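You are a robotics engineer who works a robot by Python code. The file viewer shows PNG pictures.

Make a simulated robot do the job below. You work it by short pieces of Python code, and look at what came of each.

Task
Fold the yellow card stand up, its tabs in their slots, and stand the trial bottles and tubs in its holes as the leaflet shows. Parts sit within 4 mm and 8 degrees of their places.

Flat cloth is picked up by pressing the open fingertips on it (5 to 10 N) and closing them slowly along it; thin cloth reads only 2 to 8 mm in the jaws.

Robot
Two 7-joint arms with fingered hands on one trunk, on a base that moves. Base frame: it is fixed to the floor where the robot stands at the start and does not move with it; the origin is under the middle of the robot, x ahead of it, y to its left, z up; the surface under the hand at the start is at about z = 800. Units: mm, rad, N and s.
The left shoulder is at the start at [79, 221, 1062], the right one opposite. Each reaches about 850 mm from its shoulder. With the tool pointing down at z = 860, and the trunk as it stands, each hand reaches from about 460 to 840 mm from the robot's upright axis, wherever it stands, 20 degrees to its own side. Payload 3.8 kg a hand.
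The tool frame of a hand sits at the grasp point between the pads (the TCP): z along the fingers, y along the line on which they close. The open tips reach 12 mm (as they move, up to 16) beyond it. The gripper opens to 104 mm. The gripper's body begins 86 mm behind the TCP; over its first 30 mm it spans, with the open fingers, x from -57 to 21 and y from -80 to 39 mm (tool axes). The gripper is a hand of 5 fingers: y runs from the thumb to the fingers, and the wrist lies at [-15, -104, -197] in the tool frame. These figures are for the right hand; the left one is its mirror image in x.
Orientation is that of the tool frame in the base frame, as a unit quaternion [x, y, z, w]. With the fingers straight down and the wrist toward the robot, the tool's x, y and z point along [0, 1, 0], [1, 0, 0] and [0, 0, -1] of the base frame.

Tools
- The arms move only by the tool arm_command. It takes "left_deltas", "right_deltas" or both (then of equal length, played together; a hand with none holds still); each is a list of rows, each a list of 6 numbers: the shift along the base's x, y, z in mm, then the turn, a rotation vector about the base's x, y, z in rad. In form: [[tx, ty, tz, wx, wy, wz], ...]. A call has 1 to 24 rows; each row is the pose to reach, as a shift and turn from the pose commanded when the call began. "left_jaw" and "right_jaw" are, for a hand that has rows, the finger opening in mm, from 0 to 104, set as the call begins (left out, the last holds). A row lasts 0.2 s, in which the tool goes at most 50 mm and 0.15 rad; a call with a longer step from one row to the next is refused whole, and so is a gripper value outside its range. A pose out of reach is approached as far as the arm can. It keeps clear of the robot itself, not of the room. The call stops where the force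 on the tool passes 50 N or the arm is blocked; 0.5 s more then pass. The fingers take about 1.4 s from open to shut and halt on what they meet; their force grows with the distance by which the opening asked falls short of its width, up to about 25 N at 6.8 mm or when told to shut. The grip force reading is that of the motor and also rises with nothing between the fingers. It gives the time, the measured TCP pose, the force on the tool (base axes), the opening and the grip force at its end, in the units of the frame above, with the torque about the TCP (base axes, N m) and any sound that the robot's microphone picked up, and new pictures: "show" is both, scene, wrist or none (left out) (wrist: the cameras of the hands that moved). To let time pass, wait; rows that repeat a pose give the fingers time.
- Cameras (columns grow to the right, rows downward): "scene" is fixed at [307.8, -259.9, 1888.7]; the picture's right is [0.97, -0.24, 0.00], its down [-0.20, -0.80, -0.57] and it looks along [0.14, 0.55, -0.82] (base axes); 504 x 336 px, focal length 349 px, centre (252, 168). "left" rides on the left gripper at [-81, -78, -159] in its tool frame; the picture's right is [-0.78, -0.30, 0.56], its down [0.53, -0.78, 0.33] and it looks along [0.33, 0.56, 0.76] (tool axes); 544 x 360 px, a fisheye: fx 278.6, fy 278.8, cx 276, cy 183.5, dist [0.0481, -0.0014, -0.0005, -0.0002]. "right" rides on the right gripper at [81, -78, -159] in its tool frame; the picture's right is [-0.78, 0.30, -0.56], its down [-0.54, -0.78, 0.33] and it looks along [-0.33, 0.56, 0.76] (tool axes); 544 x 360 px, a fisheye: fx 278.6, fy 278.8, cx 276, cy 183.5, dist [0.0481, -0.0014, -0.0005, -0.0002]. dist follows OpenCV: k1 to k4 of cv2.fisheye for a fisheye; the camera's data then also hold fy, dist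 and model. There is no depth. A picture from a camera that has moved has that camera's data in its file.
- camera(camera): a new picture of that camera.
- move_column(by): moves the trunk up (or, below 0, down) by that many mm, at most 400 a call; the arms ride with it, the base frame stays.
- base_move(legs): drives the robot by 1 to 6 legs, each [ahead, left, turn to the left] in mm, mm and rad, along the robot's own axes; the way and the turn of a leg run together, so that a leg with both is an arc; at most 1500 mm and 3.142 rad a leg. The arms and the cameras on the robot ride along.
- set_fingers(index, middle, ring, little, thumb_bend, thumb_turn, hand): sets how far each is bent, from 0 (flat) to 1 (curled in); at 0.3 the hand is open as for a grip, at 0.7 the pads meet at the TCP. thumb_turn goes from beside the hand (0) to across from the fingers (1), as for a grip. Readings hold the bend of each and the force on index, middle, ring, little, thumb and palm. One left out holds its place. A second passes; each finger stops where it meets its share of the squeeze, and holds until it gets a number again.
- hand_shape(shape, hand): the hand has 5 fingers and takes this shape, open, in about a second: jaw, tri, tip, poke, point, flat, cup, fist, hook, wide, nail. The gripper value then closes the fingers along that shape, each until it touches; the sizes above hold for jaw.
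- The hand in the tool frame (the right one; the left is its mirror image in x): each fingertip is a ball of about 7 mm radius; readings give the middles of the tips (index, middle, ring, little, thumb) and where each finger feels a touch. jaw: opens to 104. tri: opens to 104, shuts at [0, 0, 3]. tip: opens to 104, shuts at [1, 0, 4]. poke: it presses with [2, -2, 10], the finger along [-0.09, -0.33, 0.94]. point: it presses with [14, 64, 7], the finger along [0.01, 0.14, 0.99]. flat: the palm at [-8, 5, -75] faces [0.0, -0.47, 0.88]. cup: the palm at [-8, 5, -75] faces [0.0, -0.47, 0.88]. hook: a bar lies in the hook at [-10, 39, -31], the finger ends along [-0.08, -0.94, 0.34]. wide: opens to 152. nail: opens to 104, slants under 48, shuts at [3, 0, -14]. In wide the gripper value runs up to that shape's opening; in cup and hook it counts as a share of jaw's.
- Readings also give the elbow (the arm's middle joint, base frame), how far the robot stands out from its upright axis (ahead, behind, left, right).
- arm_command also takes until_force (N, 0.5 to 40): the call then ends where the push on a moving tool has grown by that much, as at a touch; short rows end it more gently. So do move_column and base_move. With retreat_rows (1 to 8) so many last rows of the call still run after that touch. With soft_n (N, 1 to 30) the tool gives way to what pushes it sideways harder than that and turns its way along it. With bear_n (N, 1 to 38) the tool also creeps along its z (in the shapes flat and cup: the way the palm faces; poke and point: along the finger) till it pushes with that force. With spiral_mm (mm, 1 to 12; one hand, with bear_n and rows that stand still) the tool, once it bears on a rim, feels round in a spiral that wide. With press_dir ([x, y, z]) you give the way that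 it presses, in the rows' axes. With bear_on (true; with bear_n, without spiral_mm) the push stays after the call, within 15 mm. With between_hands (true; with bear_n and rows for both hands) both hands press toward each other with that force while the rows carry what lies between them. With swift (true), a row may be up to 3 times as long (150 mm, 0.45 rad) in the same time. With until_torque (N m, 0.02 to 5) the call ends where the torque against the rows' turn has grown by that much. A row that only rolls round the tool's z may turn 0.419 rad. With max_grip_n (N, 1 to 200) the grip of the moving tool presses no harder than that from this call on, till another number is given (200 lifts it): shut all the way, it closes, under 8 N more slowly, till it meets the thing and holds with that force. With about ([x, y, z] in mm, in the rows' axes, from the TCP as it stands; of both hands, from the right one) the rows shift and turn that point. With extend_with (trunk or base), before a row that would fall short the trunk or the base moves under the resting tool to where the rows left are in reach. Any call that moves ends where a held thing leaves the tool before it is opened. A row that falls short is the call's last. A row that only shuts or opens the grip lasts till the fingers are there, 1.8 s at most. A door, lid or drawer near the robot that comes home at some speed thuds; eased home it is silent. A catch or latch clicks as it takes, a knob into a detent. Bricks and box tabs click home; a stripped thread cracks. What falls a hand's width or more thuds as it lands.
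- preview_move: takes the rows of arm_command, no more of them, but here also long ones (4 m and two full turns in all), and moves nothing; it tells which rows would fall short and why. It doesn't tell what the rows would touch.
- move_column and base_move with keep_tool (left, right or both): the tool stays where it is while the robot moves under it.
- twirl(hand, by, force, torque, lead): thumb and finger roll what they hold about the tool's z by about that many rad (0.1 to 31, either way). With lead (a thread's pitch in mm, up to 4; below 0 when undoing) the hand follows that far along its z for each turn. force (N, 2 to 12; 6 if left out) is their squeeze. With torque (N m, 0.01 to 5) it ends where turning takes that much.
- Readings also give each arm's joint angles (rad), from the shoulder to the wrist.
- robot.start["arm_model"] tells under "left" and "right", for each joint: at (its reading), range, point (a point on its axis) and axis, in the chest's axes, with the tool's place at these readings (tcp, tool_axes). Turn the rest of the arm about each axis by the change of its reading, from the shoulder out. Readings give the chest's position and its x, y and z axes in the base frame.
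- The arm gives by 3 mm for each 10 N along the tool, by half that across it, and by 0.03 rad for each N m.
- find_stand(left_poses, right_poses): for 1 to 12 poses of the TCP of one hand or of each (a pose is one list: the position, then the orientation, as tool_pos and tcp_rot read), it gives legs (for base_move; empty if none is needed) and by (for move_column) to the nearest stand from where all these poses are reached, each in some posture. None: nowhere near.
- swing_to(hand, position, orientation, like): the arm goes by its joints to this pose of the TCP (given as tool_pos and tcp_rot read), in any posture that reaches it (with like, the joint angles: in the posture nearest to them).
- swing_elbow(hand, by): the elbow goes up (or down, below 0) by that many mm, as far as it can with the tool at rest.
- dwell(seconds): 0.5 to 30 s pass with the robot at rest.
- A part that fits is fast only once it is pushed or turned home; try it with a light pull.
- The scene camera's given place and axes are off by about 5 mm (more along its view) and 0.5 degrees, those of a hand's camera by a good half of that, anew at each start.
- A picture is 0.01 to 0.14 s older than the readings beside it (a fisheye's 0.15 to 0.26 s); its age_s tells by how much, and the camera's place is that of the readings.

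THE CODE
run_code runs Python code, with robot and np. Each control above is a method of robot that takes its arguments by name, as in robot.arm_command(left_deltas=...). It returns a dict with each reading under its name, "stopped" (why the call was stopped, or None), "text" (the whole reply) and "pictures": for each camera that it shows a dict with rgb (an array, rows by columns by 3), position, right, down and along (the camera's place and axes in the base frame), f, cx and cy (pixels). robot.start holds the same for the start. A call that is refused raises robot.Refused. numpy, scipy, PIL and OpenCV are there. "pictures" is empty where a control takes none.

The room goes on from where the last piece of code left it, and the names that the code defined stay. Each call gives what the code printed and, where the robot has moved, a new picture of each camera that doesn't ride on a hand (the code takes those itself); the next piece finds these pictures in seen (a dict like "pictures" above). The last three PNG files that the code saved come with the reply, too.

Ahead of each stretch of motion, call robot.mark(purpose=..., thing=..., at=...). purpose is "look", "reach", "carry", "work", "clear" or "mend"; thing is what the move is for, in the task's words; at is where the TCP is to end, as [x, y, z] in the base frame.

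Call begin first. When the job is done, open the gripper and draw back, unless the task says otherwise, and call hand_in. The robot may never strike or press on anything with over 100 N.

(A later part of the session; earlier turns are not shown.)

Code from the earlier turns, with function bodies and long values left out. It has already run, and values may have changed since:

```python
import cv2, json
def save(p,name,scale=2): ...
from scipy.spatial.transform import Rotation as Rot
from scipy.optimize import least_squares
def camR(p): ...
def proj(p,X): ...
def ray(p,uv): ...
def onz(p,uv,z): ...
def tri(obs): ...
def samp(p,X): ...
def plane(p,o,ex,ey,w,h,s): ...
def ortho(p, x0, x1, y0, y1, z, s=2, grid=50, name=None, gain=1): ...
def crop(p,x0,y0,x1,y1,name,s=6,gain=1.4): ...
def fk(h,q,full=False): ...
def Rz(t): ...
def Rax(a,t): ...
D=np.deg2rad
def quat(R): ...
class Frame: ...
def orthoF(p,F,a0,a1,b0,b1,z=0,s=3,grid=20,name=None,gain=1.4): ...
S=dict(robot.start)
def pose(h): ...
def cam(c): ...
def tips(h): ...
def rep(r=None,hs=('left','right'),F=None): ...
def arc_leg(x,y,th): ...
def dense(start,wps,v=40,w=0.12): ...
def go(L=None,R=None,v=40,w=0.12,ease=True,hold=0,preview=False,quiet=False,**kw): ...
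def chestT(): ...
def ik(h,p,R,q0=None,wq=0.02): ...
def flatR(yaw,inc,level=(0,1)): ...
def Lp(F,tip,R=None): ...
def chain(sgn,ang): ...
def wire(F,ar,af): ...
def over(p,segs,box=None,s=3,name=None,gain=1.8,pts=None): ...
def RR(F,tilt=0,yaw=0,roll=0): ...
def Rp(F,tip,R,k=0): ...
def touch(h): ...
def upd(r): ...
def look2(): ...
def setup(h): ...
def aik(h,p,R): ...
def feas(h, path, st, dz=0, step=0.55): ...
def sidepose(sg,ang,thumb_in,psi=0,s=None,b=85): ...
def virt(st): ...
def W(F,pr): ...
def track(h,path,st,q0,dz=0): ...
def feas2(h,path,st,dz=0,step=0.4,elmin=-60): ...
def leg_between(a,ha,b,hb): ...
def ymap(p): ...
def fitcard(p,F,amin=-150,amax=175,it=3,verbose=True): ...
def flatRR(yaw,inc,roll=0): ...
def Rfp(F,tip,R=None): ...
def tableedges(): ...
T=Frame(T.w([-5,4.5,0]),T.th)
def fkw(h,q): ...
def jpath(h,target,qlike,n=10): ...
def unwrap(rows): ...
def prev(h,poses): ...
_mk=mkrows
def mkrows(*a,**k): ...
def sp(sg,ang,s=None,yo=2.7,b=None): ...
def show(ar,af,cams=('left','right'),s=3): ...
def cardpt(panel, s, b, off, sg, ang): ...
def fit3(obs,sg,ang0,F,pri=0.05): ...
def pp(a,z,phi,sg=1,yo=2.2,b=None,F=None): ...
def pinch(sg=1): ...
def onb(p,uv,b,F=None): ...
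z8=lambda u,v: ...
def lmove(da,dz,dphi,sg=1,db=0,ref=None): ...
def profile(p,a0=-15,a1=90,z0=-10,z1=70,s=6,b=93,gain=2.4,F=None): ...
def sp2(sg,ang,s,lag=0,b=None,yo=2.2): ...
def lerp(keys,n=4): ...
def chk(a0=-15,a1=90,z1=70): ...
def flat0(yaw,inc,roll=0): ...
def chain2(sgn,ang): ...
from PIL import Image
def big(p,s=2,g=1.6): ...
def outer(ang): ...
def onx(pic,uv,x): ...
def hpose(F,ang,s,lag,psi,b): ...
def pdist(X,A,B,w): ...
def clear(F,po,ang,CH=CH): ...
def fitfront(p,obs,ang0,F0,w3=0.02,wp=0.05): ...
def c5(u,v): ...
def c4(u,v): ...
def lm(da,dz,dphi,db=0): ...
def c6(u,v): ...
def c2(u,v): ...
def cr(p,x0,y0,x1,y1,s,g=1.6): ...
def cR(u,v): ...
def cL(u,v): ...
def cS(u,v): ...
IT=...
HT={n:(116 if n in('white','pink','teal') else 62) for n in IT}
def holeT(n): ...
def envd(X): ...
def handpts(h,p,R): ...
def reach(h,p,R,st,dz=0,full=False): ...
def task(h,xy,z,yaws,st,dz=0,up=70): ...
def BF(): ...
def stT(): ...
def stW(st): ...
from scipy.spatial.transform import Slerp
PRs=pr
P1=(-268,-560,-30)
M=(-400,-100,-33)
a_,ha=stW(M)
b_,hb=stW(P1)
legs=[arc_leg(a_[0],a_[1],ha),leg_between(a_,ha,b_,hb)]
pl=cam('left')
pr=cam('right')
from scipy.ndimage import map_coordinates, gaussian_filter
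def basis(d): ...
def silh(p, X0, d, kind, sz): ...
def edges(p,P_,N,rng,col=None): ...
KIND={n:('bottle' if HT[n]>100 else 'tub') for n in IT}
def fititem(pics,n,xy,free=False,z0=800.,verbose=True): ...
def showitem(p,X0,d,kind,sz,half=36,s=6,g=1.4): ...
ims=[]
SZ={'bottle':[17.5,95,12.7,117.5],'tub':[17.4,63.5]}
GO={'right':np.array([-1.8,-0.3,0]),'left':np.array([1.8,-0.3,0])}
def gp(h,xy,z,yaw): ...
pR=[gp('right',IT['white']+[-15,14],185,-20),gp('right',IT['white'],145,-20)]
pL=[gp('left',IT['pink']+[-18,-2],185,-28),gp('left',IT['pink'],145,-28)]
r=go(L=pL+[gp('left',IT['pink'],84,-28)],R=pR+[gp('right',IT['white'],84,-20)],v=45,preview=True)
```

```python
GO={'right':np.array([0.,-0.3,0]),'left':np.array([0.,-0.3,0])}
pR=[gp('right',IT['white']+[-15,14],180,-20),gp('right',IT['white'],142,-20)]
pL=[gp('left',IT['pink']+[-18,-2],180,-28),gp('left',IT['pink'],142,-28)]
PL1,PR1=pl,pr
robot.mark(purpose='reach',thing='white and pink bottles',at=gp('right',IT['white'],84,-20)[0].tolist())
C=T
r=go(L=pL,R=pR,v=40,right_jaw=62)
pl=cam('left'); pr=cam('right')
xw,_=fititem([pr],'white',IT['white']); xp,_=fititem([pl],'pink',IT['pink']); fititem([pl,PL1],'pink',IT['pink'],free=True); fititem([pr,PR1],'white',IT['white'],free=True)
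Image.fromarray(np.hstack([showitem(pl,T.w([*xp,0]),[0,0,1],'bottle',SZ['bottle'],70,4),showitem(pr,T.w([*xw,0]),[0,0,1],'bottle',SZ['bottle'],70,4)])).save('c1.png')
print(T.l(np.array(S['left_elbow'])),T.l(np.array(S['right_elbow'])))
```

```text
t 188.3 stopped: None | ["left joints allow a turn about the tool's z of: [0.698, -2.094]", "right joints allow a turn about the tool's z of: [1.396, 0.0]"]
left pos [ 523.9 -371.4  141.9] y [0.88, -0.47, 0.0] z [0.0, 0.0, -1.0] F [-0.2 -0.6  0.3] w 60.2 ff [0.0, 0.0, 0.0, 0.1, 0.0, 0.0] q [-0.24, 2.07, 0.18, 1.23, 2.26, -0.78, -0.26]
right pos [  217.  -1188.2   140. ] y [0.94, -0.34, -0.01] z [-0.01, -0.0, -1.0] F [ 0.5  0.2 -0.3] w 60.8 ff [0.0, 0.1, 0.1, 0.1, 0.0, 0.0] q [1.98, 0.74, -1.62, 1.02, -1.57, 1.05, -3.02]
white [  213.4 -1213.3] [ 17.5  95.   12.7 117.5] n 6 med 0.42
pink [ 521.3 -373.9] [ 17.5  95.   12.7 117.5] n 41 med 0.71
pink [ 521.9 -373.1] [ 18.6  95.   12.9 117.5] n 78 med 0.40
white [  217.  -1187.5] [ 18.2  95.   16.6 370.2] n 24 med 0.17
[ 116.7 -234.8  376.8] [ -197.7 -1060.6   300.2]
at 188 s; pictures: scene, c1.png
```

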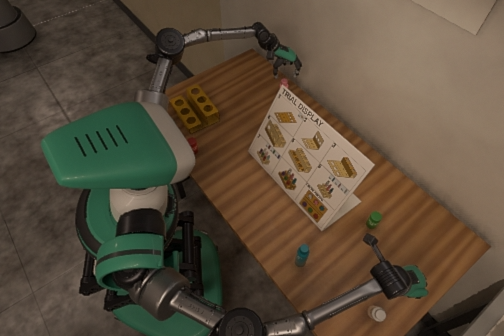

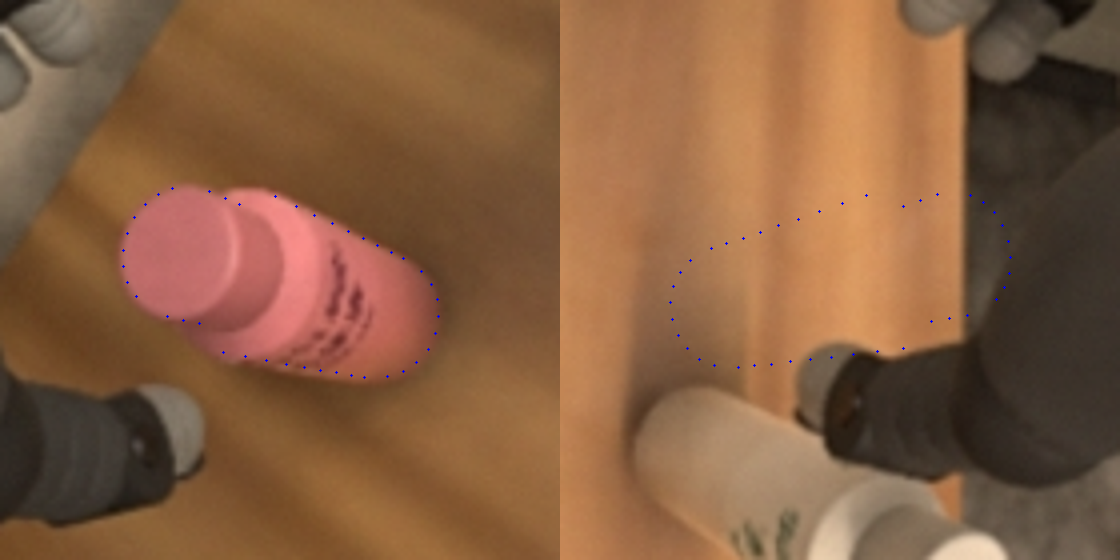

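```python
print(r['text'])
ps=cam('scene'); pr2=cam('right')
Image.fromarray(big(pr2)).save('r.png'); crop(ps,320,230,460,336,s=7,gain=1.9,name='c1.png'); Image.fromarray(big(pr)).save('r0.png')
```

```text
time_s: 188.3
left_tool_pos: [706.0, 778.6, 941.9]
left_tcp_rot: [0.738, 0.675, 0.002, 0.0]
left_contact_force: [0.0, -0.6, 0.3]
left_moment: [0.01, -0.02, -0.02]
left_width: 60.2
left_grasp_force: 0.0
left_shape: tri
left_bend: [0.46, 0.46, 0.95, 0.96, 0.47, 1.0]
left_finger forces: [0.0, 0.0, 0.0, 0.1, 0.0, 0.0]
left_fingertips: [[-7.0, 38.3, 4.6], [8.5, 38.4, 4.1], [24.4, -7.3, -54.7], [36.2, -7.8, -61.7], [-0.5, -39.7, 3.2]]
left_joint angles: [-0.237, 2.068, 0.185, 1.232, 2.257, -0.782, -0.257]
left_elbow: [277.9, 744.5, 1176.8]
right_tool_pos: [744.2, -93.1, 940.0]
right_tcp_rot: [0.688, 0.726, -0.003, -0.001]
right_contact_force: [0.4, 0.4, -0.3]
right_moment: [0.02, -0.01, 0.0]
right_width: 60.8
right_grasp_force: 0.0
right_shape: tri
right_bend: [0.46, 0.46, 0.95, 0.96, 0.47, 0.99]
right_finger forces: [0.0, 0.1, 0.1, 0.1, 0.0, 0.0]
right_fingertips: [[8.5, 38.5, 3.2], [-8.7, 38.0, 3.9], [-24.9, -6.7, -54.2], [-36.4, -8.5, -60.9], [0.4, -38.5, 2.4]]
right_joint angles: [1.981, 0.74, -1.62, 1.021, -1.574, 1.051, -3.018]
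right_elbow: [312.7, -138.5, 1100.2]
left joints allow a turn about the tool's z of: [0.698, -2.094]
right joints allow a turn about the tool's z of: [1.396, 0.0]
trunk travel left (down, up): [-151.0, 306.0]
robot x, y, heading: [54.3, 295.2, -0.119]
stands out: [804.0, 363.0, 621.0, 456.0]
chest position: [93.9, 289.8, 1071.5]
chest axes: [[0.9632, -0.1147, -0.2432], [0.1182, 0.993, -0.0001], [0.2415, -0.0287, 0.97]]
at 189 s; pictures: r.png, c1.png, r0.png
```

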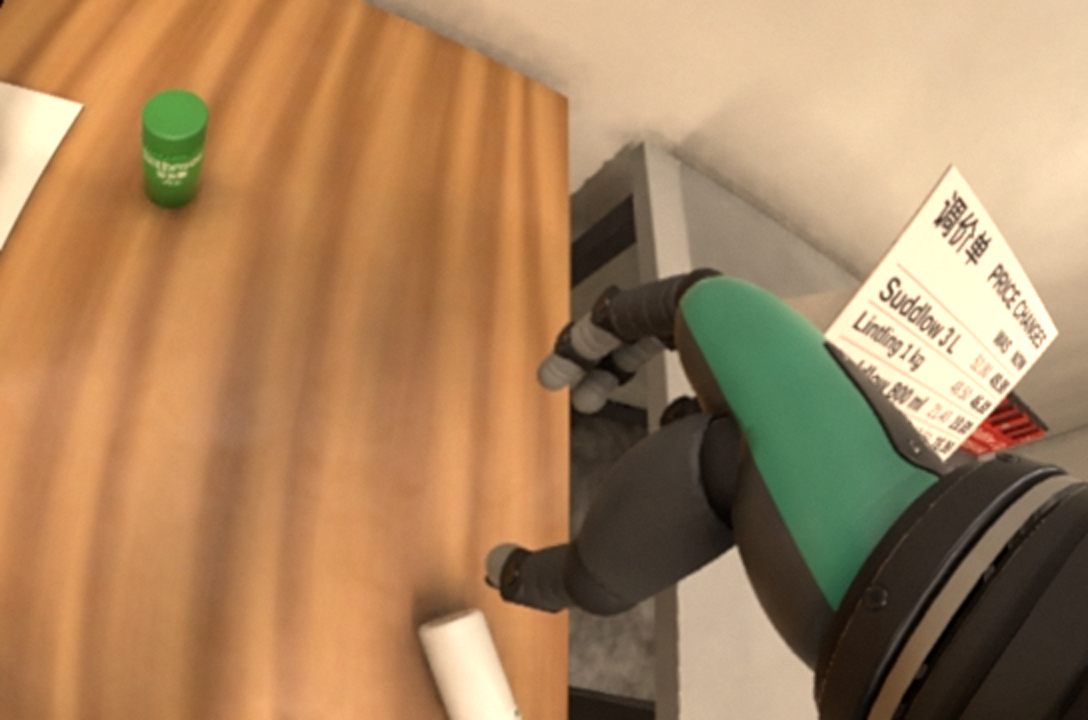

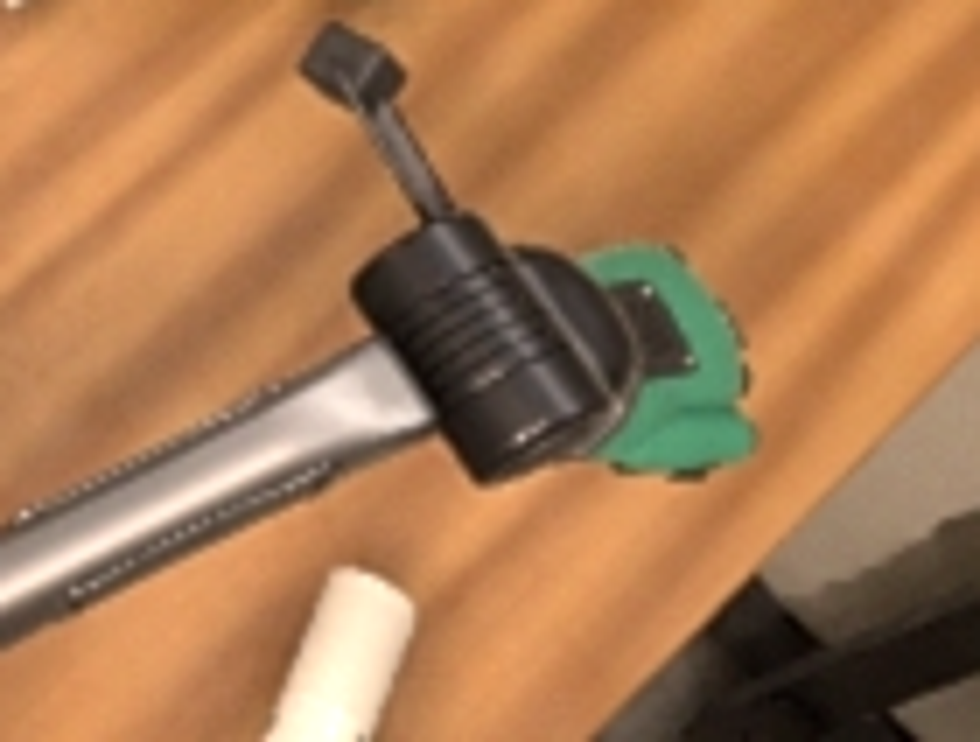

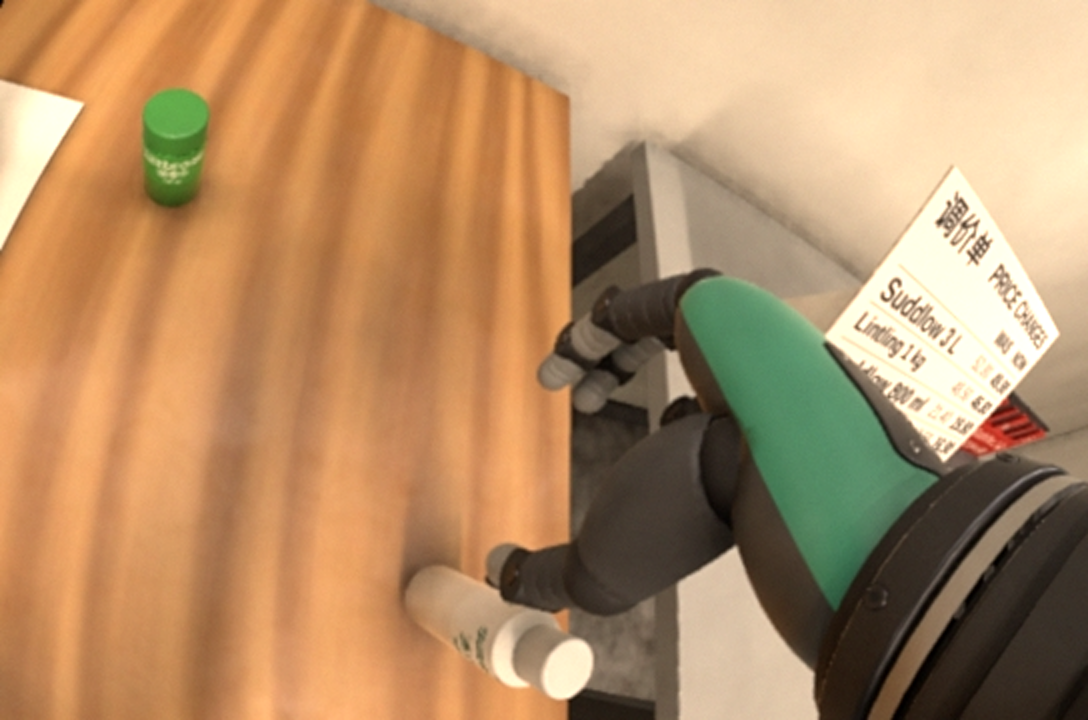

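```python
ps=cam('scene'); pr3=cam('right'); print(S['text'])
Image.fromarray(big(pr3)).save('r.png'); Image.fromarray(big(ps,2,1.8)).save('s.png')
```

```text
taken
at 189 s; pictures: r.png, s.png
```

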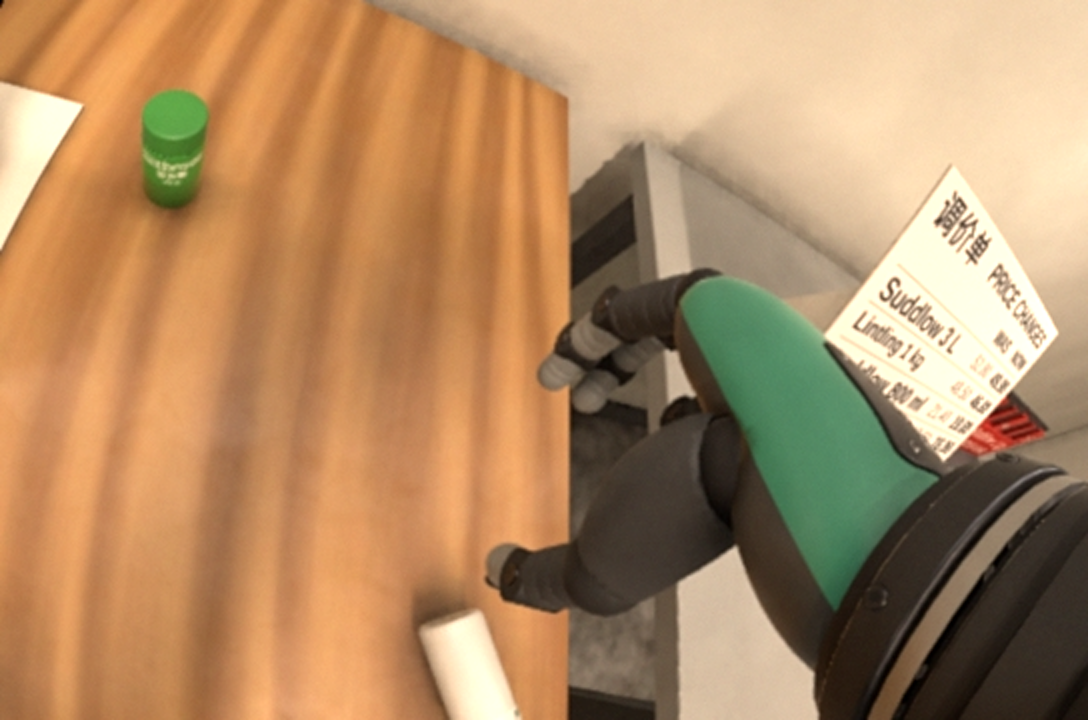

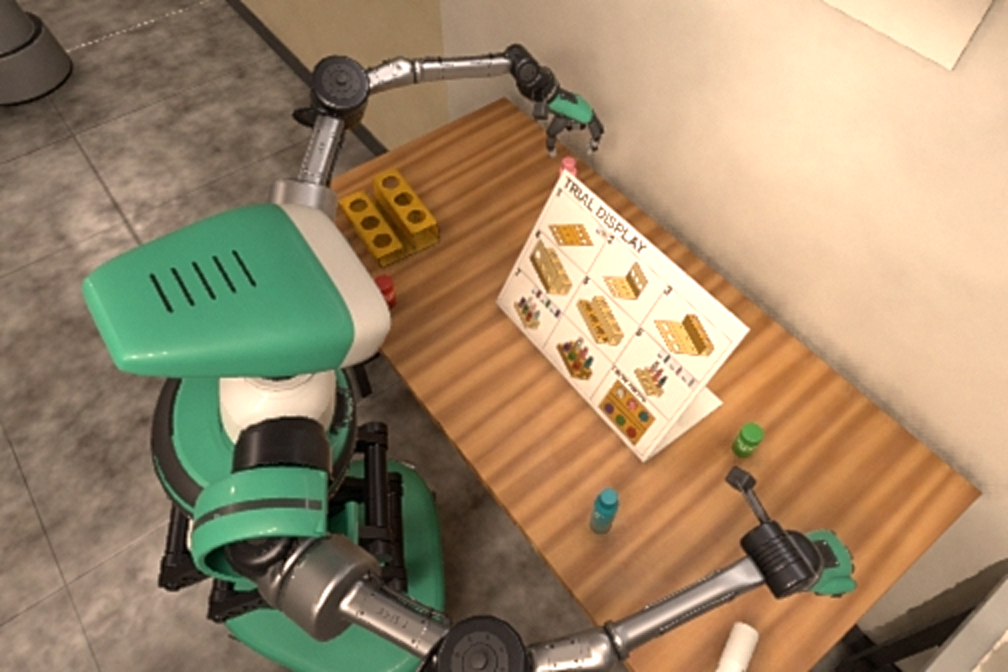

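```python
st0=(T.w([74.3,-1045.5,224.2]),RR(T,0,-20))
for n in (8,9):
    rw=_mk('right',pR,n,40,0.12,True,start=st0); print(T.l(st0[0]+rw[:,:3]).round(0).tolist())
print('base in r0',T.l(onz(pr,np.array([432,592])/2,803)),'cap',[T.l(onz(pr,np.array([566,668])/2,z)).round(0) for z in (905,915,920)])
crop(pr3,180,270,300,360,s=8,gain=1.3,name='c1.png'); crop(ps,330,290,410,336,s=10,gain=1.5,name='c2.png')
print(T.l(onz(pr3,np.array([450,621])/2,830)))
pic=pr3
print('edge',[T.l(onz(pic,np.array(u)/2,800)).round(0) for u in ((567,100),(568,300),(568,700))])
```

```text
[[85.0, -1057.0, 224.0], [113.0, -1086.0, 221.0], [140.0, -1114.0, 215.0], [164.0, -1137.0, 206.0], [184.0, -1157.0, 194.0], [201.0, -1174.0, 180.0], [213.0, -1185.0, 154.0], [216.0, -1188.0, 142.0]]
[[84.0, -1055.0, 224.0], [109.0, -1081.0, 222.0], [133.0, -1106.0, 217.0], [154.0, -1128.0, 210.0], [173.0, -1147.0, 201.0], [189.0, -1163.0, 190.0], [203.0, -1176.0, 177.0], [213.0, -1185.0, 153.0], [216.0, -1188.0, 142.0]]
base in r0 [  174.8 -1202.8     3. ] cap [array([  145., -1221.,   105.]), array([  146., -1214.,   115.]), array([  147., -1211.,   120.])]
[  160.6 -1202.2    30. ]
edge [array([  625., -1294.,     0.]), array([  391., -1295.,     0.]), array([  109., -1297.,     0.])]
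at 189 s; pictures: c1.png, c2.png
```

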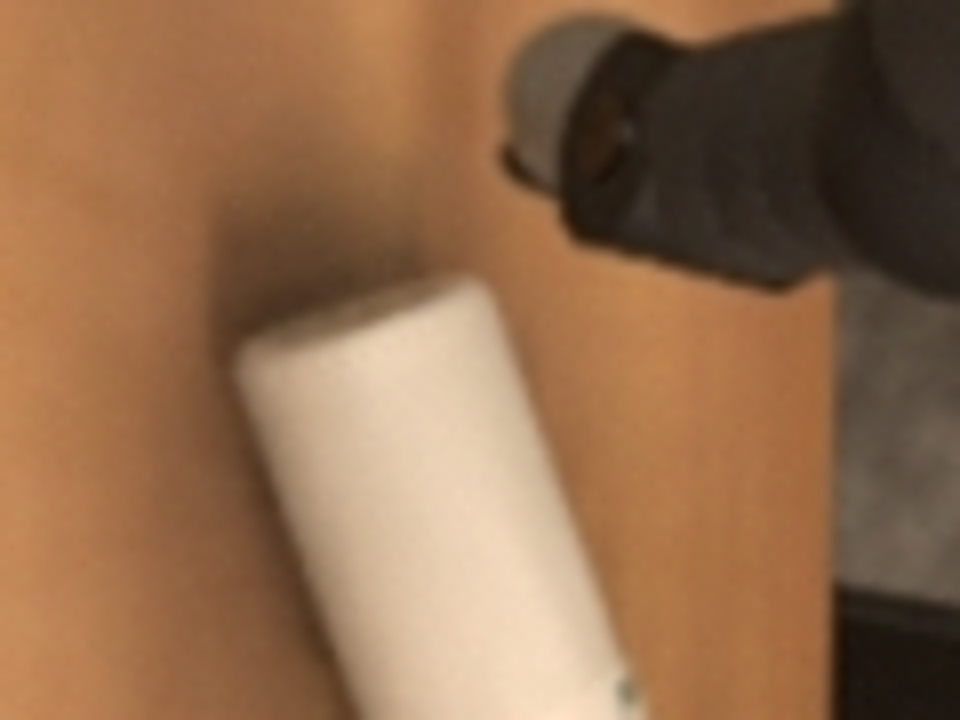

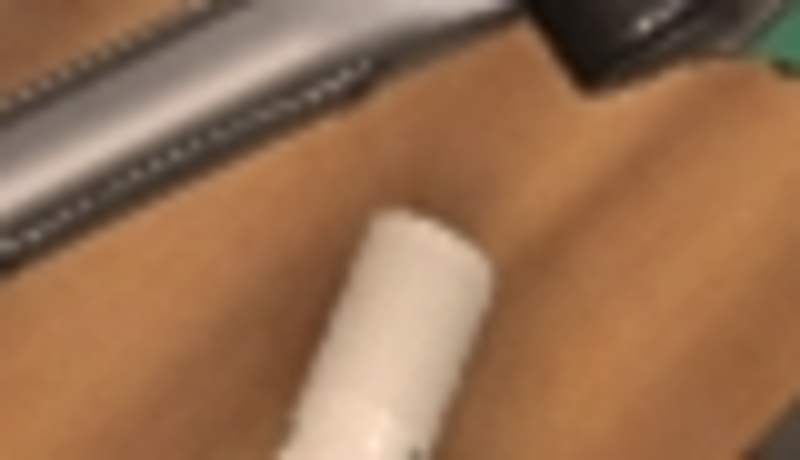

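```python
def lie(x): return T.w([x[0],x[1],17.5]),T.R@np.array([np.cos(D(x[2])),np.sin(D(x[2])),0])
def axisdist(p,uv,X0,d):
    r_=ray(p,np.array(uv,float)); n=np.cross(r_,d); n/=np.linalg.norm(n); return (X0-p['position'])@n
def c8(u,v): return (180+u/8,270+v/8)
Lp_=[c8(243,385),c8(298,560),c8(355,712)]; Rp_=[c8(497,305),c8(565,490),c8(645,712)]
def f(x):
    X0,d=lie(x); e=[abs(axisdist(pr3,u,X0,d))-x[3] for u in Lp_+Rp_]
    e+=list(proj(pr3,X0+[0,0,16])-np.array(c8(368,328)))
    return np.array(e)
s=least_squares(f,[160,-1202,185,17.5]); print(s.x,s.fun.round(1)); LIE=s.x[:3].copy()
X0,d=lie(LIE); print('cap end',T.l(X0+117.5*d))
print('scene',T.l(onz(ps,np.array([330+43.5,290+24.5]),825)),T.l(onz(ps,np.array([330+35.5,290+45]),818)))
def slant(h,X0,d,zb,gam,sgn):
    # grip at zb along axis d (base->cap); axis in tool frame = sgn*sin(gam)*x - cos(gam)*z
    up=np.array([0,0,1.]); g=D(gam); z=-np.cos(g)*d-np.sin(g)*up; x=sgn*(np.sin(g)*d-np.cos(g)*up); y=np.cross(z,x)
    return X0+zb*d,np.c_[x,y,z]
def upright(xy,zb,gam,sgn,yaw):
    g=D(gam); hdir=np.array([np.cos(D(yaw)),np.sin(D(yaw)),0]); up=np.array([0,0,1.])
    z=-np.cos(g)*up+np.sin(g)*hdir; x=sgn*(np.sin(g)*up+np.cos(g)*hdir); return np.r_[xy,zb],np.c_[x,np.cross(z,x),z]
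Q=(-335,-470,27)
dT=T.R.T@d; XT=T.l(X0)
for sgn in (1,-1):
  for gam in (40,55,70,90):
    po=slant('right',XT,dT,85,gam,sgn)
    o=[(st,reach('right',*po,st,0,True)) for st in (stT(),(-265,-700,-30),(-300,-750,0),(-300,-950,20))]
    print(sgn,gam,[(st,-9 if np.isscalar(x) else (round(x[1],2),round(x[2]),round(x[3]))) for st,x in o])
    print('      place',[(y,round(float(reach('right',*upright(holeT('white'),88,gam,sgn,y),Q)),2)) for y in range(-60,181,30)])
```

```text
[  161.7 -1205.3   204.7    18. ] [-2.  -0.3  0.5  1.3  0.8 -0.4  3.3 -1.3]
cap end [   55.  -1254.5    17.5]
scene [  162.9 -1201.7    25. ] [  106.6 -1225.2    18. ]
1 40 [((np.float64(-265.0), np.float64(-560.0), -29.9), -9), ((-265, -700, -30), (np.float64(0.46), 106, 28)), ((-300, -750, 0), (np.float64(0.43), 106, 28)), ((-300, -950, 20), (np.float64(0.31), 106, 28))]
      place [(-60, -9.0), (-30, -9.0), (0, -9.0), (30, 0.28), (60, 0.59), (90, 0.88), (120, 0.89), (150, 0.83), (180, -9.0)]
1 55 [((np.float64(-265.0), np.float64(-560.0), -29.9), -9), ((-265, -700, -30), (np.float64(0.46), 138, 34)), ((-300, -750, 0), (np.float64(0.41), 138, 34)), ((-300, -950, 20), (np.float64(0.3), 129, 34))]
      place [(-60, -9.0), (-30, -9.0), (0, -9.0), (30, 0.27), (60, 0.42), (90, 0.81), (120, 0.63), (150, 0.66), (180, -9.0)]
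1 70 [((np.float64(-265.0), np.float64(-560.0), -29.9), -9), ((-265, -700, -30), (np.float64(0.37), 158, 38)), ((-300, -750, 0), (np.float64(0.37), 158, 38)), ((-300, -950, 20), (np.float64(0.34), 137, 38))]
      place [(-60, -9.0), (-30, -9.0), (0, -9.0), (30, 0.22), (60, 0.31), (90, 0.55), (120, 0.42), (150, 0.53), (180, -9.0)]
1 90 [((np.float64(-265.0), np.float64(-560.0), -29.9), -9), ((-265, -700, -30), (np.float64(0.22), 165, 40)), ((-300, -750, 0), (np.float64(0.35), 165, 40)), ((-300, -950, 20), (np.float64(0.45), 165, 40))]
      place [(-60, -9.0), (-30, -9.0), (0, -9.0), (30, 0.2), (60, 0.23), (90, 0.23), (120, 0.23), (150, 0.23), (180, -9.0)]
-1 40 [((np.float64(-265.0), np.float64(-560.0), -29.9), (np.float64(0.29), 119, 17)), ((-265, -700, -30), (np.float64(0.31), 119, 17)), ((-300, -750, 0), (np.float64(0.2), 119, 17)), ((-300, -950, 20), -9)]
      place [(-60, 0.23), (-30, 0.55), (0, 0.82), (30, 0.86), (60, 0.87), (90, 0.53), (120, -9.0), (150, -9.0), (180, -9.0)]
-1 55 [((np.float64(-265.0), np.float64(-560.0), -29.9), (np.float64(0.55), 136, 34)), ((-265, -700, -30), (np.float64(0.52), 136, 34)), ((-300, -750, 0), (np.float64(0.15), 136, 34)), ((-300, -950, 20), -9)]
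      place [(-60, 0.05), (-30, 0.45), (0, 0.8), (30, 0.69), (60, 0.82), (90, 0.71), (120, -9.0), (150, -9.0), (180, -9.0)]
-1 70 [((np.float64(-265.0), np.float64(-560.0), -29.9), (np.float64(0.7), 151, 38)), ((-265, -700, -30), (np.float64(0.56), 151, 38)), ((-300, -750, 0), (np.float64(0.16), 151, 38)), ((-300, -950, 20), -9)]
      place [(-60, -9.0), (-30, 0.37), (0, 0.52), (30, 0.5), (60, 0.52), (90, 0.52), (120, -9.0), (150, -9.0), (180, -9.0)]
-1 90 [((np.float64(-265.0), np.float64(-560.0), -29.9), (np.float64(0.69), 165, 40)), ((-265, -700, -30), (np.float64(0.64), 165, 40)), ((-300, -750, 0), (np.float64(0.26), 165, 40)), ((-300, -950, 20), -9)]
      place [(-60, -9.0), (-30, -0.45), (0, -0.45), (30, -0.45), (60, -0.45), (90, -0.45), (120, -9.0), (150, -9.0), (180, -9.0)]
at 189 s; pictures: none, as the robot has not moved
```

```python
def showtips(h,pic,s=6,g=2.2,box=None):
    p,R=pose(h); X=tips(h)[[0,1,4]]; uv=proj(pic,X); x0,y0=(uv.min(0)-25).astype(int); x1,y1=(uv.max(0)+25).astype(int)
    im=cr(pic,x0,y0,x1,y1,s,g).copy()
    for x,u in zip(X,uv):
        rad=7/np.linalg.norm(x-pic['position'])*pic['f']; cv2.circle(im,tuple(((u-[x0,y0])*s).astype(int).tolist()),int(rad*s),(0,255,255),1)
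    return im
a=showtips('left',pl); b=showtips('right',pr3); hgt=max(a.shape[0],b.shape[0])
pad=lambda im:np.pad(im,((0,hgt-im.shape[0]),(0,0),(0,0)))
Image.fromarray(np.hstack([pad(a),pad(b)])).save('c1.png')
```

```text
at 189 s; pictures: c1.png
```

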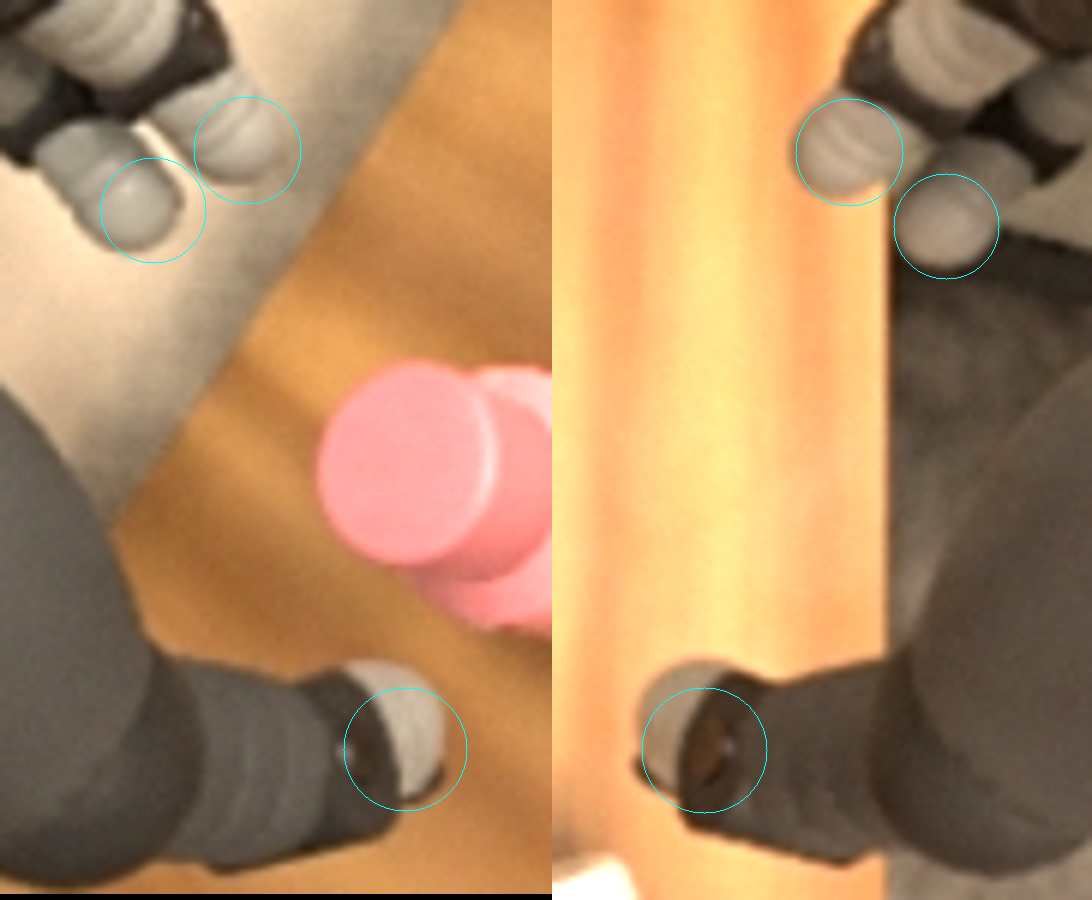

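```python
CO={'left':(2.8,2.2),'right':(0.3,1.6)}
def corr(h,p):
    q=dict(p); q['position']=np.array(p['position'])+CO[h][0]*np.array(p['right'])+CO[h][1]*np.array(p['down']); return q
def camc(h): return corr(h,cam(h))
pl=camc('left')
xp,sz=fititem([pl],'pink',IT['pink'],free=True); xp2,_=fititem([pl],'pink',IT['pink']); xp3,sz3=fititem([pl,corr('left',PL1)],'pink',IT['pink'],free=True)
for z0 in (797,803): fititem([pl,corr('left',PL1)],'pink',IT['pink'],free=True,z0=z0)
print(T.l(pose('left')[0]))
Image.fromarray(showitem(pl,T.w([*xp3,0]),[0,0,1],'bottle',sz3,60,7)).save('c1.png')
```

```text
pink [ 517.6 -373.2] [ 18.4  95.   13.  117.4] n 40 med 0.30
pink [ 517.5 -373.5] [ 17.5  95.   12.7 117.5] n 40 med 0.42
pink [ 517.7 -372.9] [ 18.4  95.   13.8 116. ] n 78 med 0.43
pink [ 518.9 -372.6] [ 18.6  95.   12.7 119.2] n 79 med 0.43
pink [ 516.7 -373.1] [ 18.4  95.   13.9 114.3] n 75 med 0.33
[ 523.9 -371.4  141.9]
at 189 s; pictures: c1.png
```

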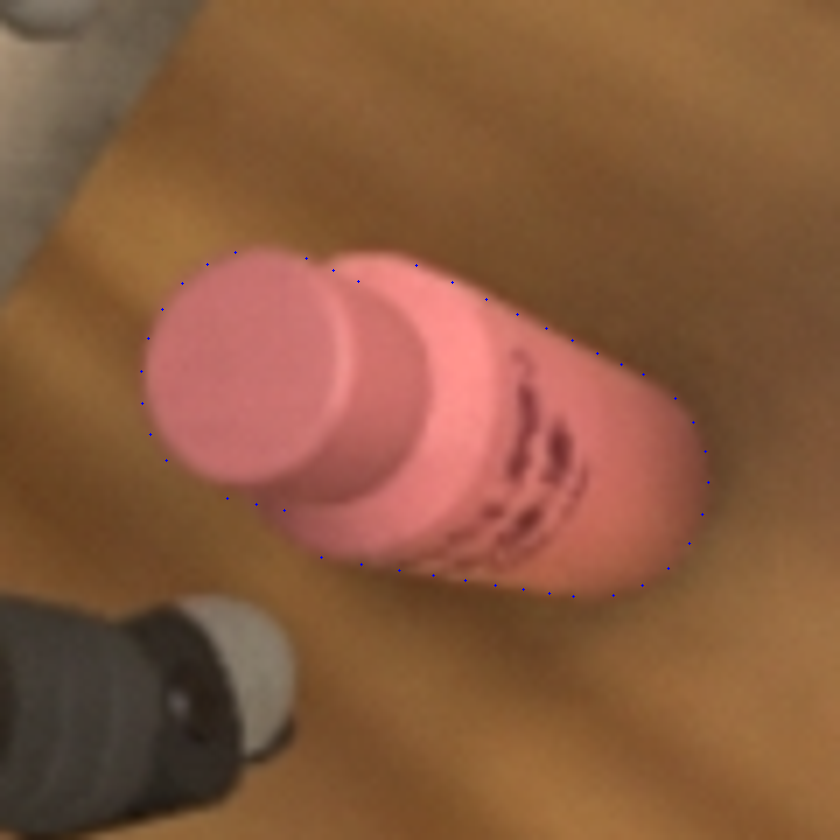

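```python
SZ={'bottle':[18.1,93,12.9,117.5],'tub':[17.8,63.5]}
IT['pink']=np.array([518.4,-373.2])
pL=[gp('left',IT['pink'],125,-28),gp('left',IT['pink'],83,-28)]
robot.mark(purpose='reach',thing='pink bottle',at=pL[-1][0].tolist())
r=go(L=pL,v=14)
pl=camc('left'); Image.fromarray(big(pl)).save('l.png'); fititem([pl],'pink',IT['pink'])
```

```text
t 190.7 stopped: None | ["left joints allow a turn about the tool's z of: [0.873, -2.094]"]
left pos [ 518.3 -373.8   83.5] y [0.89, -0.47, -0.0] z [-0.0, -0.0, -1.0] F [-0.2  0.4  0.1] w 60.2 ff [0.0, 0.1, 0.1, 0.0, 0.1, 0.0] q [-0.3, 2.04, 0.14, 1.3, 2.25, -0.64, -0.24]
pink [ 515.9 -374. ] [ 18.1  93.   12.9 117.5] n 35 med 0.45
at 191 s; pictures: scene, l.png
```

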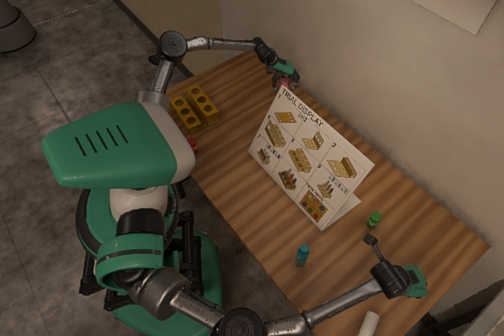

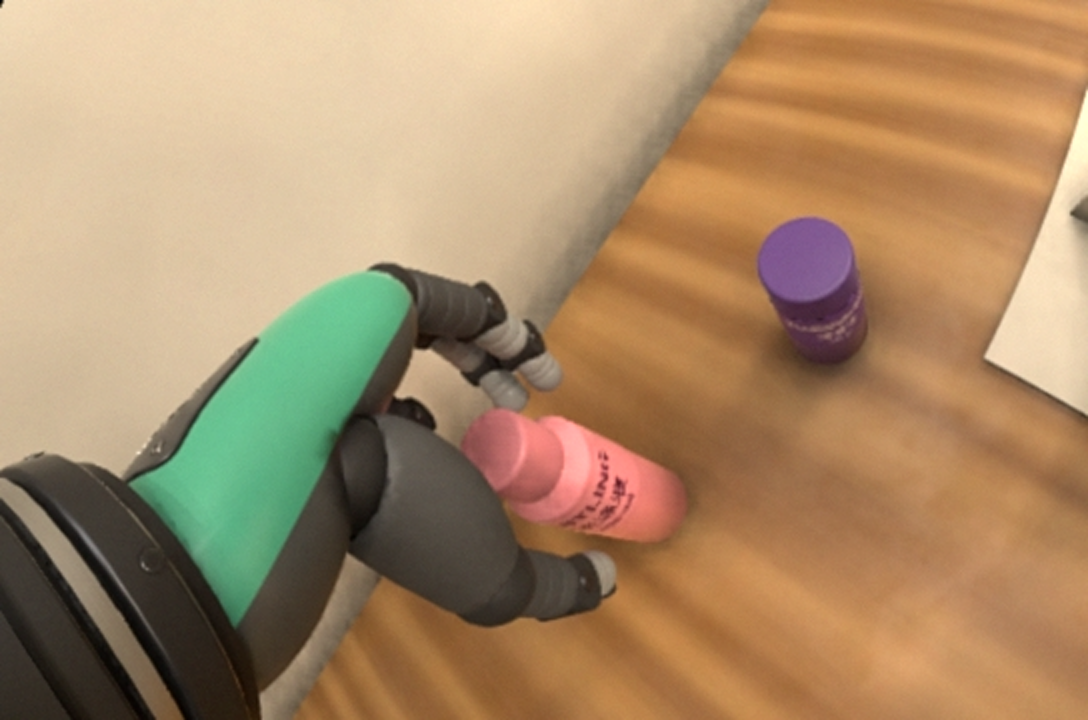

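```python
xq,szq=fititem([pl],'purple',IT['purple'],free=True); IT['purple']=xq
def shut(h,force=12,d=(0,0,0)):
    r=upd(robot.arm_command(**{h+'_deltas':[[*map(float,d),0,0,0]],h+'_jaw':0},max_grip_n=force)); rep(r,hs=(h,)); print(np.round(S[h+'_fingertips'],1).tolist(),S.get(h+'_touch'),r.get('heard')); return r
r=shut('left',12,T.R@[-1.2,-0.3,0])
pl=camc('left'); Image.fromarray(big(pl)).save('l.png')
```

```text
purple [ 488.9 -485.8] [17.8 64.4] n 33 med 0.16
t 191.3 stopped: None | ["left joints allow a turn about the tool's z of: [0.873, -2.269]"]
left pos [ 516.7 -375.7   83.6] y [0.89, -0.47, -0.0] z [-0.0, -0.0, -1.0] F [ 0.3 -0.2  0.4] w 50.1 ff [0.1, 0.0, 0.0, 0.0, 0.0, 0.1] q [-0.3, 2.04, 0.14, 1.31, 2.24, -0.64, -0.24]
[[-8.4, 31.0, 4.5], [9.0, 32.2, 4.1], [24.4, -7.3, -54.7], [36.2, -7.8, -61.7], [0.6, -32.8, 3.3]] None None
at 191 s; pictures: scene, l.png
```

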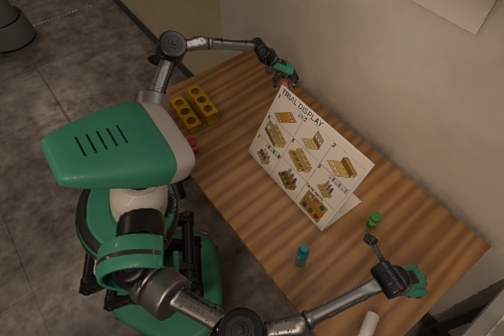

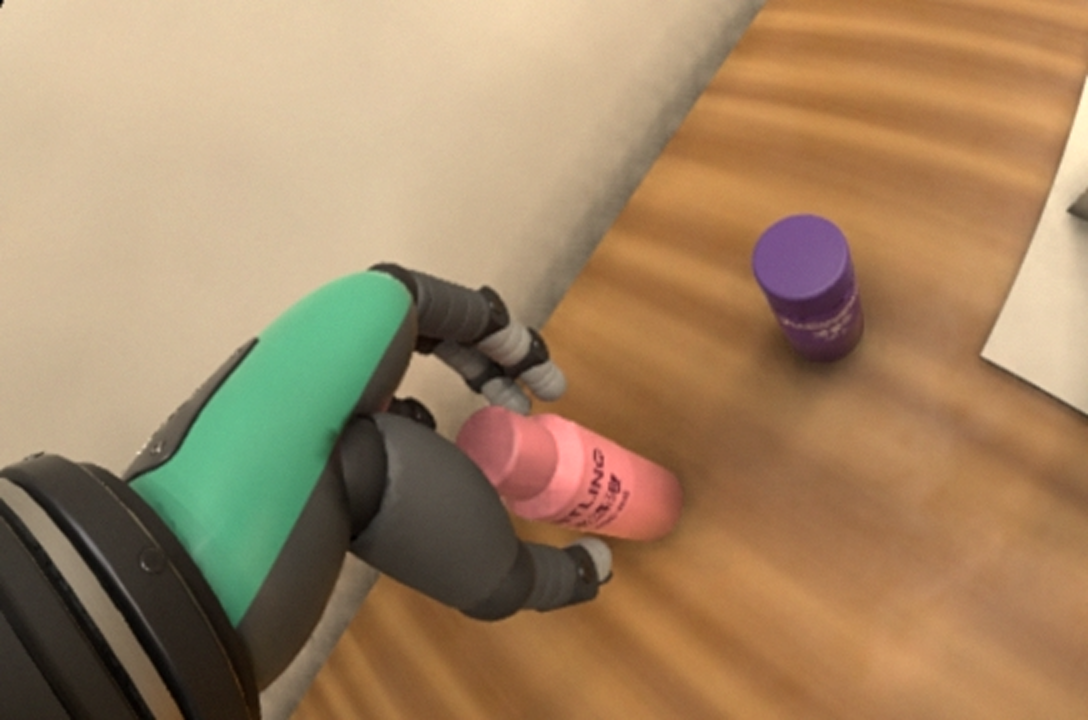

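```python
r=shut('left',12)
pl=camc('left'); Image.fromarray(big(pl)).save('l.png')
```

```text
t 192.7 stopped: None | ["left joints allow a turn about the tool's z of: [0.873, -2.269]"]
left pos [ 516.8 -375.7   83.6] y [0.89, -0.47, -0.0] z [-0.0, -0.0, -1.0] F [-1.3  0.3  0.3] w 29.5 ff [5.4, 5.4, 0.0, 0.0, 10.8, 0.0] q [-0.3, 2.04, 0.14, 1.31, 2.24, -0.64, -0.24]
[[-8.9, 21.3, 3.9], [9.4, 21.2, 3.4], [24.6, -6.2, -60.2], [36.2, -7.9, -65.8], [-0.2, -23.1, 3.2]] [[-7.2, 16.9, 4.0], [5.8, 16.7, 4.3], None, None, [-1.3, -19.1, 3.1]] None
at 193 s; pictures: scene, l.png
```

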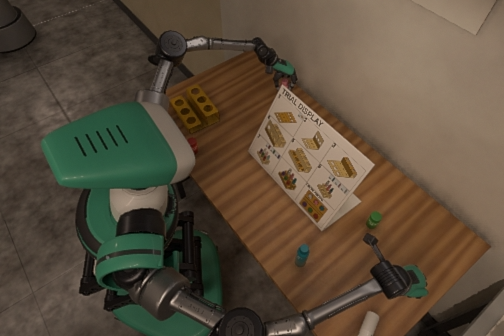

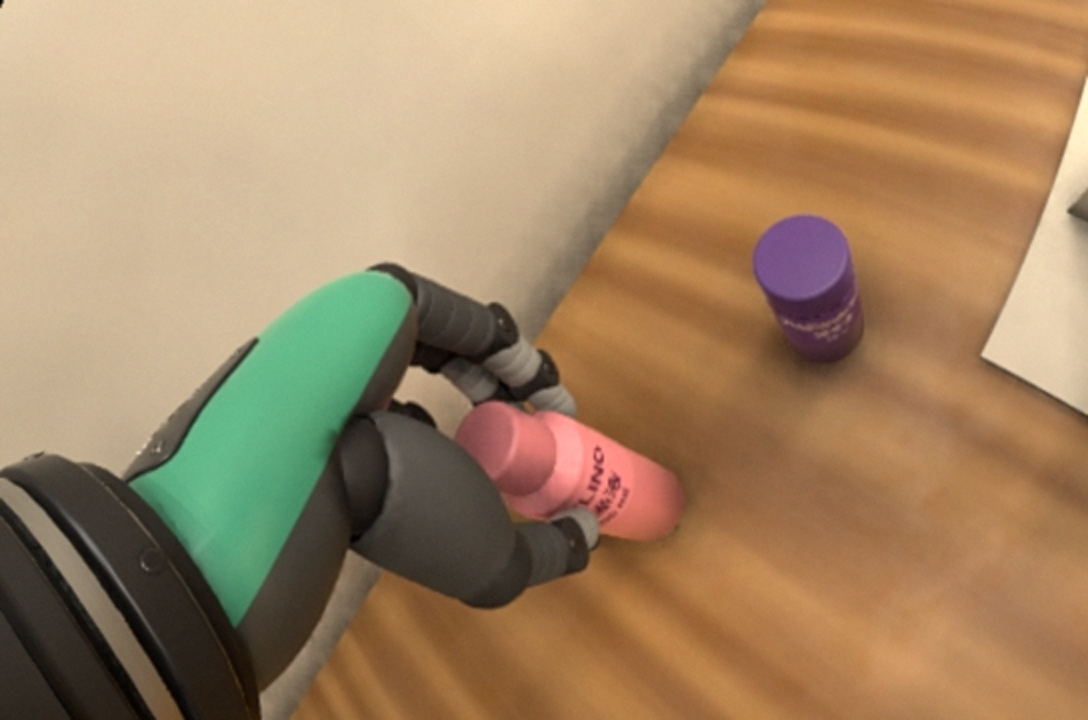

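```python
def held(h,zb):
    p,R=pose(h); return {'X':np.array([0,-0.5,zb]),'d':np.array([0,0,-1.])}
HELD={'left':{'X':np.array([0,-0.5,83.6]),'d':np.array([0,0,-1.])}}
GAM=55; ZB=84
def wgrasp(lie_,back=0,zc=21):
    X0,d=lie(lie_); p_,R_=slant('right',X0,d,ZB,GAM,-1); p_=p_.copy(); p_[2]=800+zc
    return p_-back*R_[:,2],R_
LIE=np.array([162,-1204.5,203.])
pre=wgrasp(LIE,95); print(T.l(pre[0]),(T.R.T@pre[1]).round(2))
p,R=pose('right')
mid=((p+pre[0])/2+[0,0,25],Slerp([0,1],Rot.from_matrix([R,pre[1]]))(0.6).as_matrix())
pR=[mid,pre]
p2,R2=pose('left'); pL=[(p2+[0,0,35],R2),(T.w([440,-385,175]),R2),(T.w([345,-398,205]),R2)]
rw=mkrows('right',pR+[wgrasp(LIE)],None,25,0.08)
pth=[(T.l(p+x[:3]),T.R.T@Rot.from_rotvec(x[3:]).as_matrix()@R) for x in rw]
print(np.c_[track('right',pth,stT(),S['right_joint angles']),[x[0] for x in pth]].round(2))
r=go(R=pR+[wgrasp(LIE)],v=25,w=0.08,preview=True); r=go(L=pL,R=pR,v=25,w=0.08,preview=True)
```

```text
[   34.5 -1258.6    98.8] [[ 0.8  0.4  0.5]
 [ 0.3 -0.9  0.2]
 [ 0.6 -0.  -0.8]]
[[    2.      0.8    -1.7     1.1    -1.5     1.     -3.   -199.7 -1062.5   304.4   214.4 -1189.4   140.6]
 [    2.      0.8    -1.7     1.1    -1.5     1.     -2.9  -213.9 -1067.6   304.8   205.9 -1192.7   141.8]
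 [    2.      0.9    -1.7     1.2    -1.6     1.     -2.8  -230.2 -1072.4   305.2   195.5 -1196.7   142.9]
 [    2.1     0.9    -1.8     1.2    -1.6     0.9    -2.7  -247.  -1076.3   305.4   184.2 -1201.    143.6]
 [    2.1     1.     -1.8     1.3    -1.6     0.9    -2.6  -264.2 -1079.3   305.7   172.  -1205.7   144. ]
 [    2.1     1.1    -1.8     1.4    -1.6     0.9    -2.6  -281.7 -1081.3   305.9   159.  -1210.7   144.3]
 [    2.1     1.1    -1.9     1.4    -1.6     0.9    -2.5  -299.3 -1082.2   306.1   145.4 -1215.9   144.4]
 [    2.2     1.2    -1.9     1.4    -1.6     0.8    -2.4  -316.8 -1082.    306.3   131.2 -1221.4   144.4]
 [    2.3     1.2    -2.      1.5    -1.6     0.8    -2.3  -335.5 -1080.6   306.2   114.9 -1227.7   143.3]
 [    2.4     1.3    -2.1     1.6    -1.6     0.8    -2.3  -358.2 -1077.6   304.7    92.6 -1236.2   137.8]
 [    2.5     1.4    -2.3     1.6    -1.6     0.7    -2.2  -380.8 -1072.9   301.8    68.7 -1245.5   128.7]
 [    2.3     1.5    -2.      1.6    -1.7     0.7    -2.2  -401.  -1069.2   275.9    48.2 -1253.4   117.2]
 [    2.4     1.5    -2.2     1.7    -1.7     0.7    -2.1  -413.2 -1064.9   269.6    36.  -1258.1   104.5]
 [    2.      1.5    -1.8     1.7    -1.8     0.7    -2.   -414.9 -1064.3   262.7    35.6 -1258.1    90.9]
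 [    1.5     1.5    -1.3     1.7    -1.8     0.7    -2.   -409.4 -1066.3   253.8    42.8 -1255.     73. ]
 [    1.3     1.5    -1.2     1.7    -1.9     0.6    -1.9  -398.4 -1069.6   242.5    57.  -1248.9    51.5]
 [    1.3     1.4    -1.2     1.6    -2.      0.6    -1.9  -382.7 -1073.3   230.4    76.2 -1240.8    29.4]
 [    1.3     1.4    -1.2     1.6    -2.      0.6    -1.9  -375.5 -1074.6   225.7    84.7 -1237.3    21. ]]
18 every row is in reach
right fingertips at the last pose, as now bent (base frame): [[676.0, -210.0, 824.0], [665.0, -221.0, 813.0], [600.0, -223.0, 852.0], [590.0, -232.0, 850.0], [615.0, -162.0, 819.0]]
14 every row is in reach
left fingertips at the last pose, as now bent (base frame): [[571.0, 674.0, 1002.0], [572.0, 692.0, 1002.0], [546.0, 710.0, 1066.0], [547.0, 721.0, 1072.0], [528.0, 686.0, 1003.0]]
right fingertips at the last pose, as now bent (base frame): [[638.0, -249.0, 901.0], [628.0, -260.0, 891.0], [563.0, -262.0, 930.0], [553.0, -271.0, 928.0], [577.0, -202.0, 897.0]]
at 193 s; pictures: scene
```

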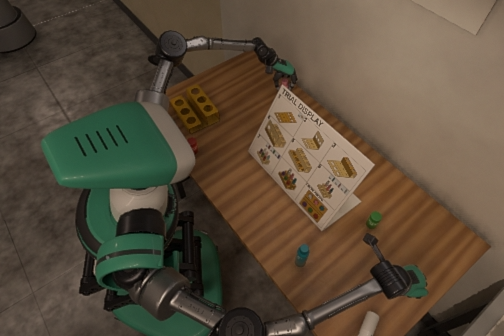

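```python
robot.mark(purpose='mend',thing='tipped white bottle',at=wgrasp(LIE)[0].tolist())
r=go(L=pL,R=pR,v=25,w=0.08); print(r.get('heard'))
pl=camc('left'); pr=camc('right'); Image.fromarray(big(pl)).save('l.png'); Image.fromarray(big(pr,2,1.3)).save('r.png')
```

```text
t 196.2 stopped: None | ["left joints allow a turn about the tool's z of: [1.047, -2.967]", "right joints allow a turn about the tool's z of: [2.094, -0.349]"]
left pos [ 345.3 -396.4  205.5] y [0.89, -0.47, -0.0] z [-0.0, -0.0, -1.0] F [ 0.3 -0.  -2.1] w 29.4 ff [5.5, 5.7, 0.1, 0.0, 10.5, 0.0] q [0.71, 2.32, -0.48, 2.01, 2.16, -0.75, 0.09]
right pos [   34.2 -1259.3    99. ] y [0.39, -0.92, 0.0] z [0.53, 0.22, -0.82] F [-0.6 -0.7  0. ] w 60.8 ff [0.0, 0.0, 0.0, 0.0, 0.1, 0.1] q [1.84, 1.53, -1.63, 1.68, -1.76, 0.69, -2.03]
None
at 196 s; pictures: scene, l.png, r.png
```

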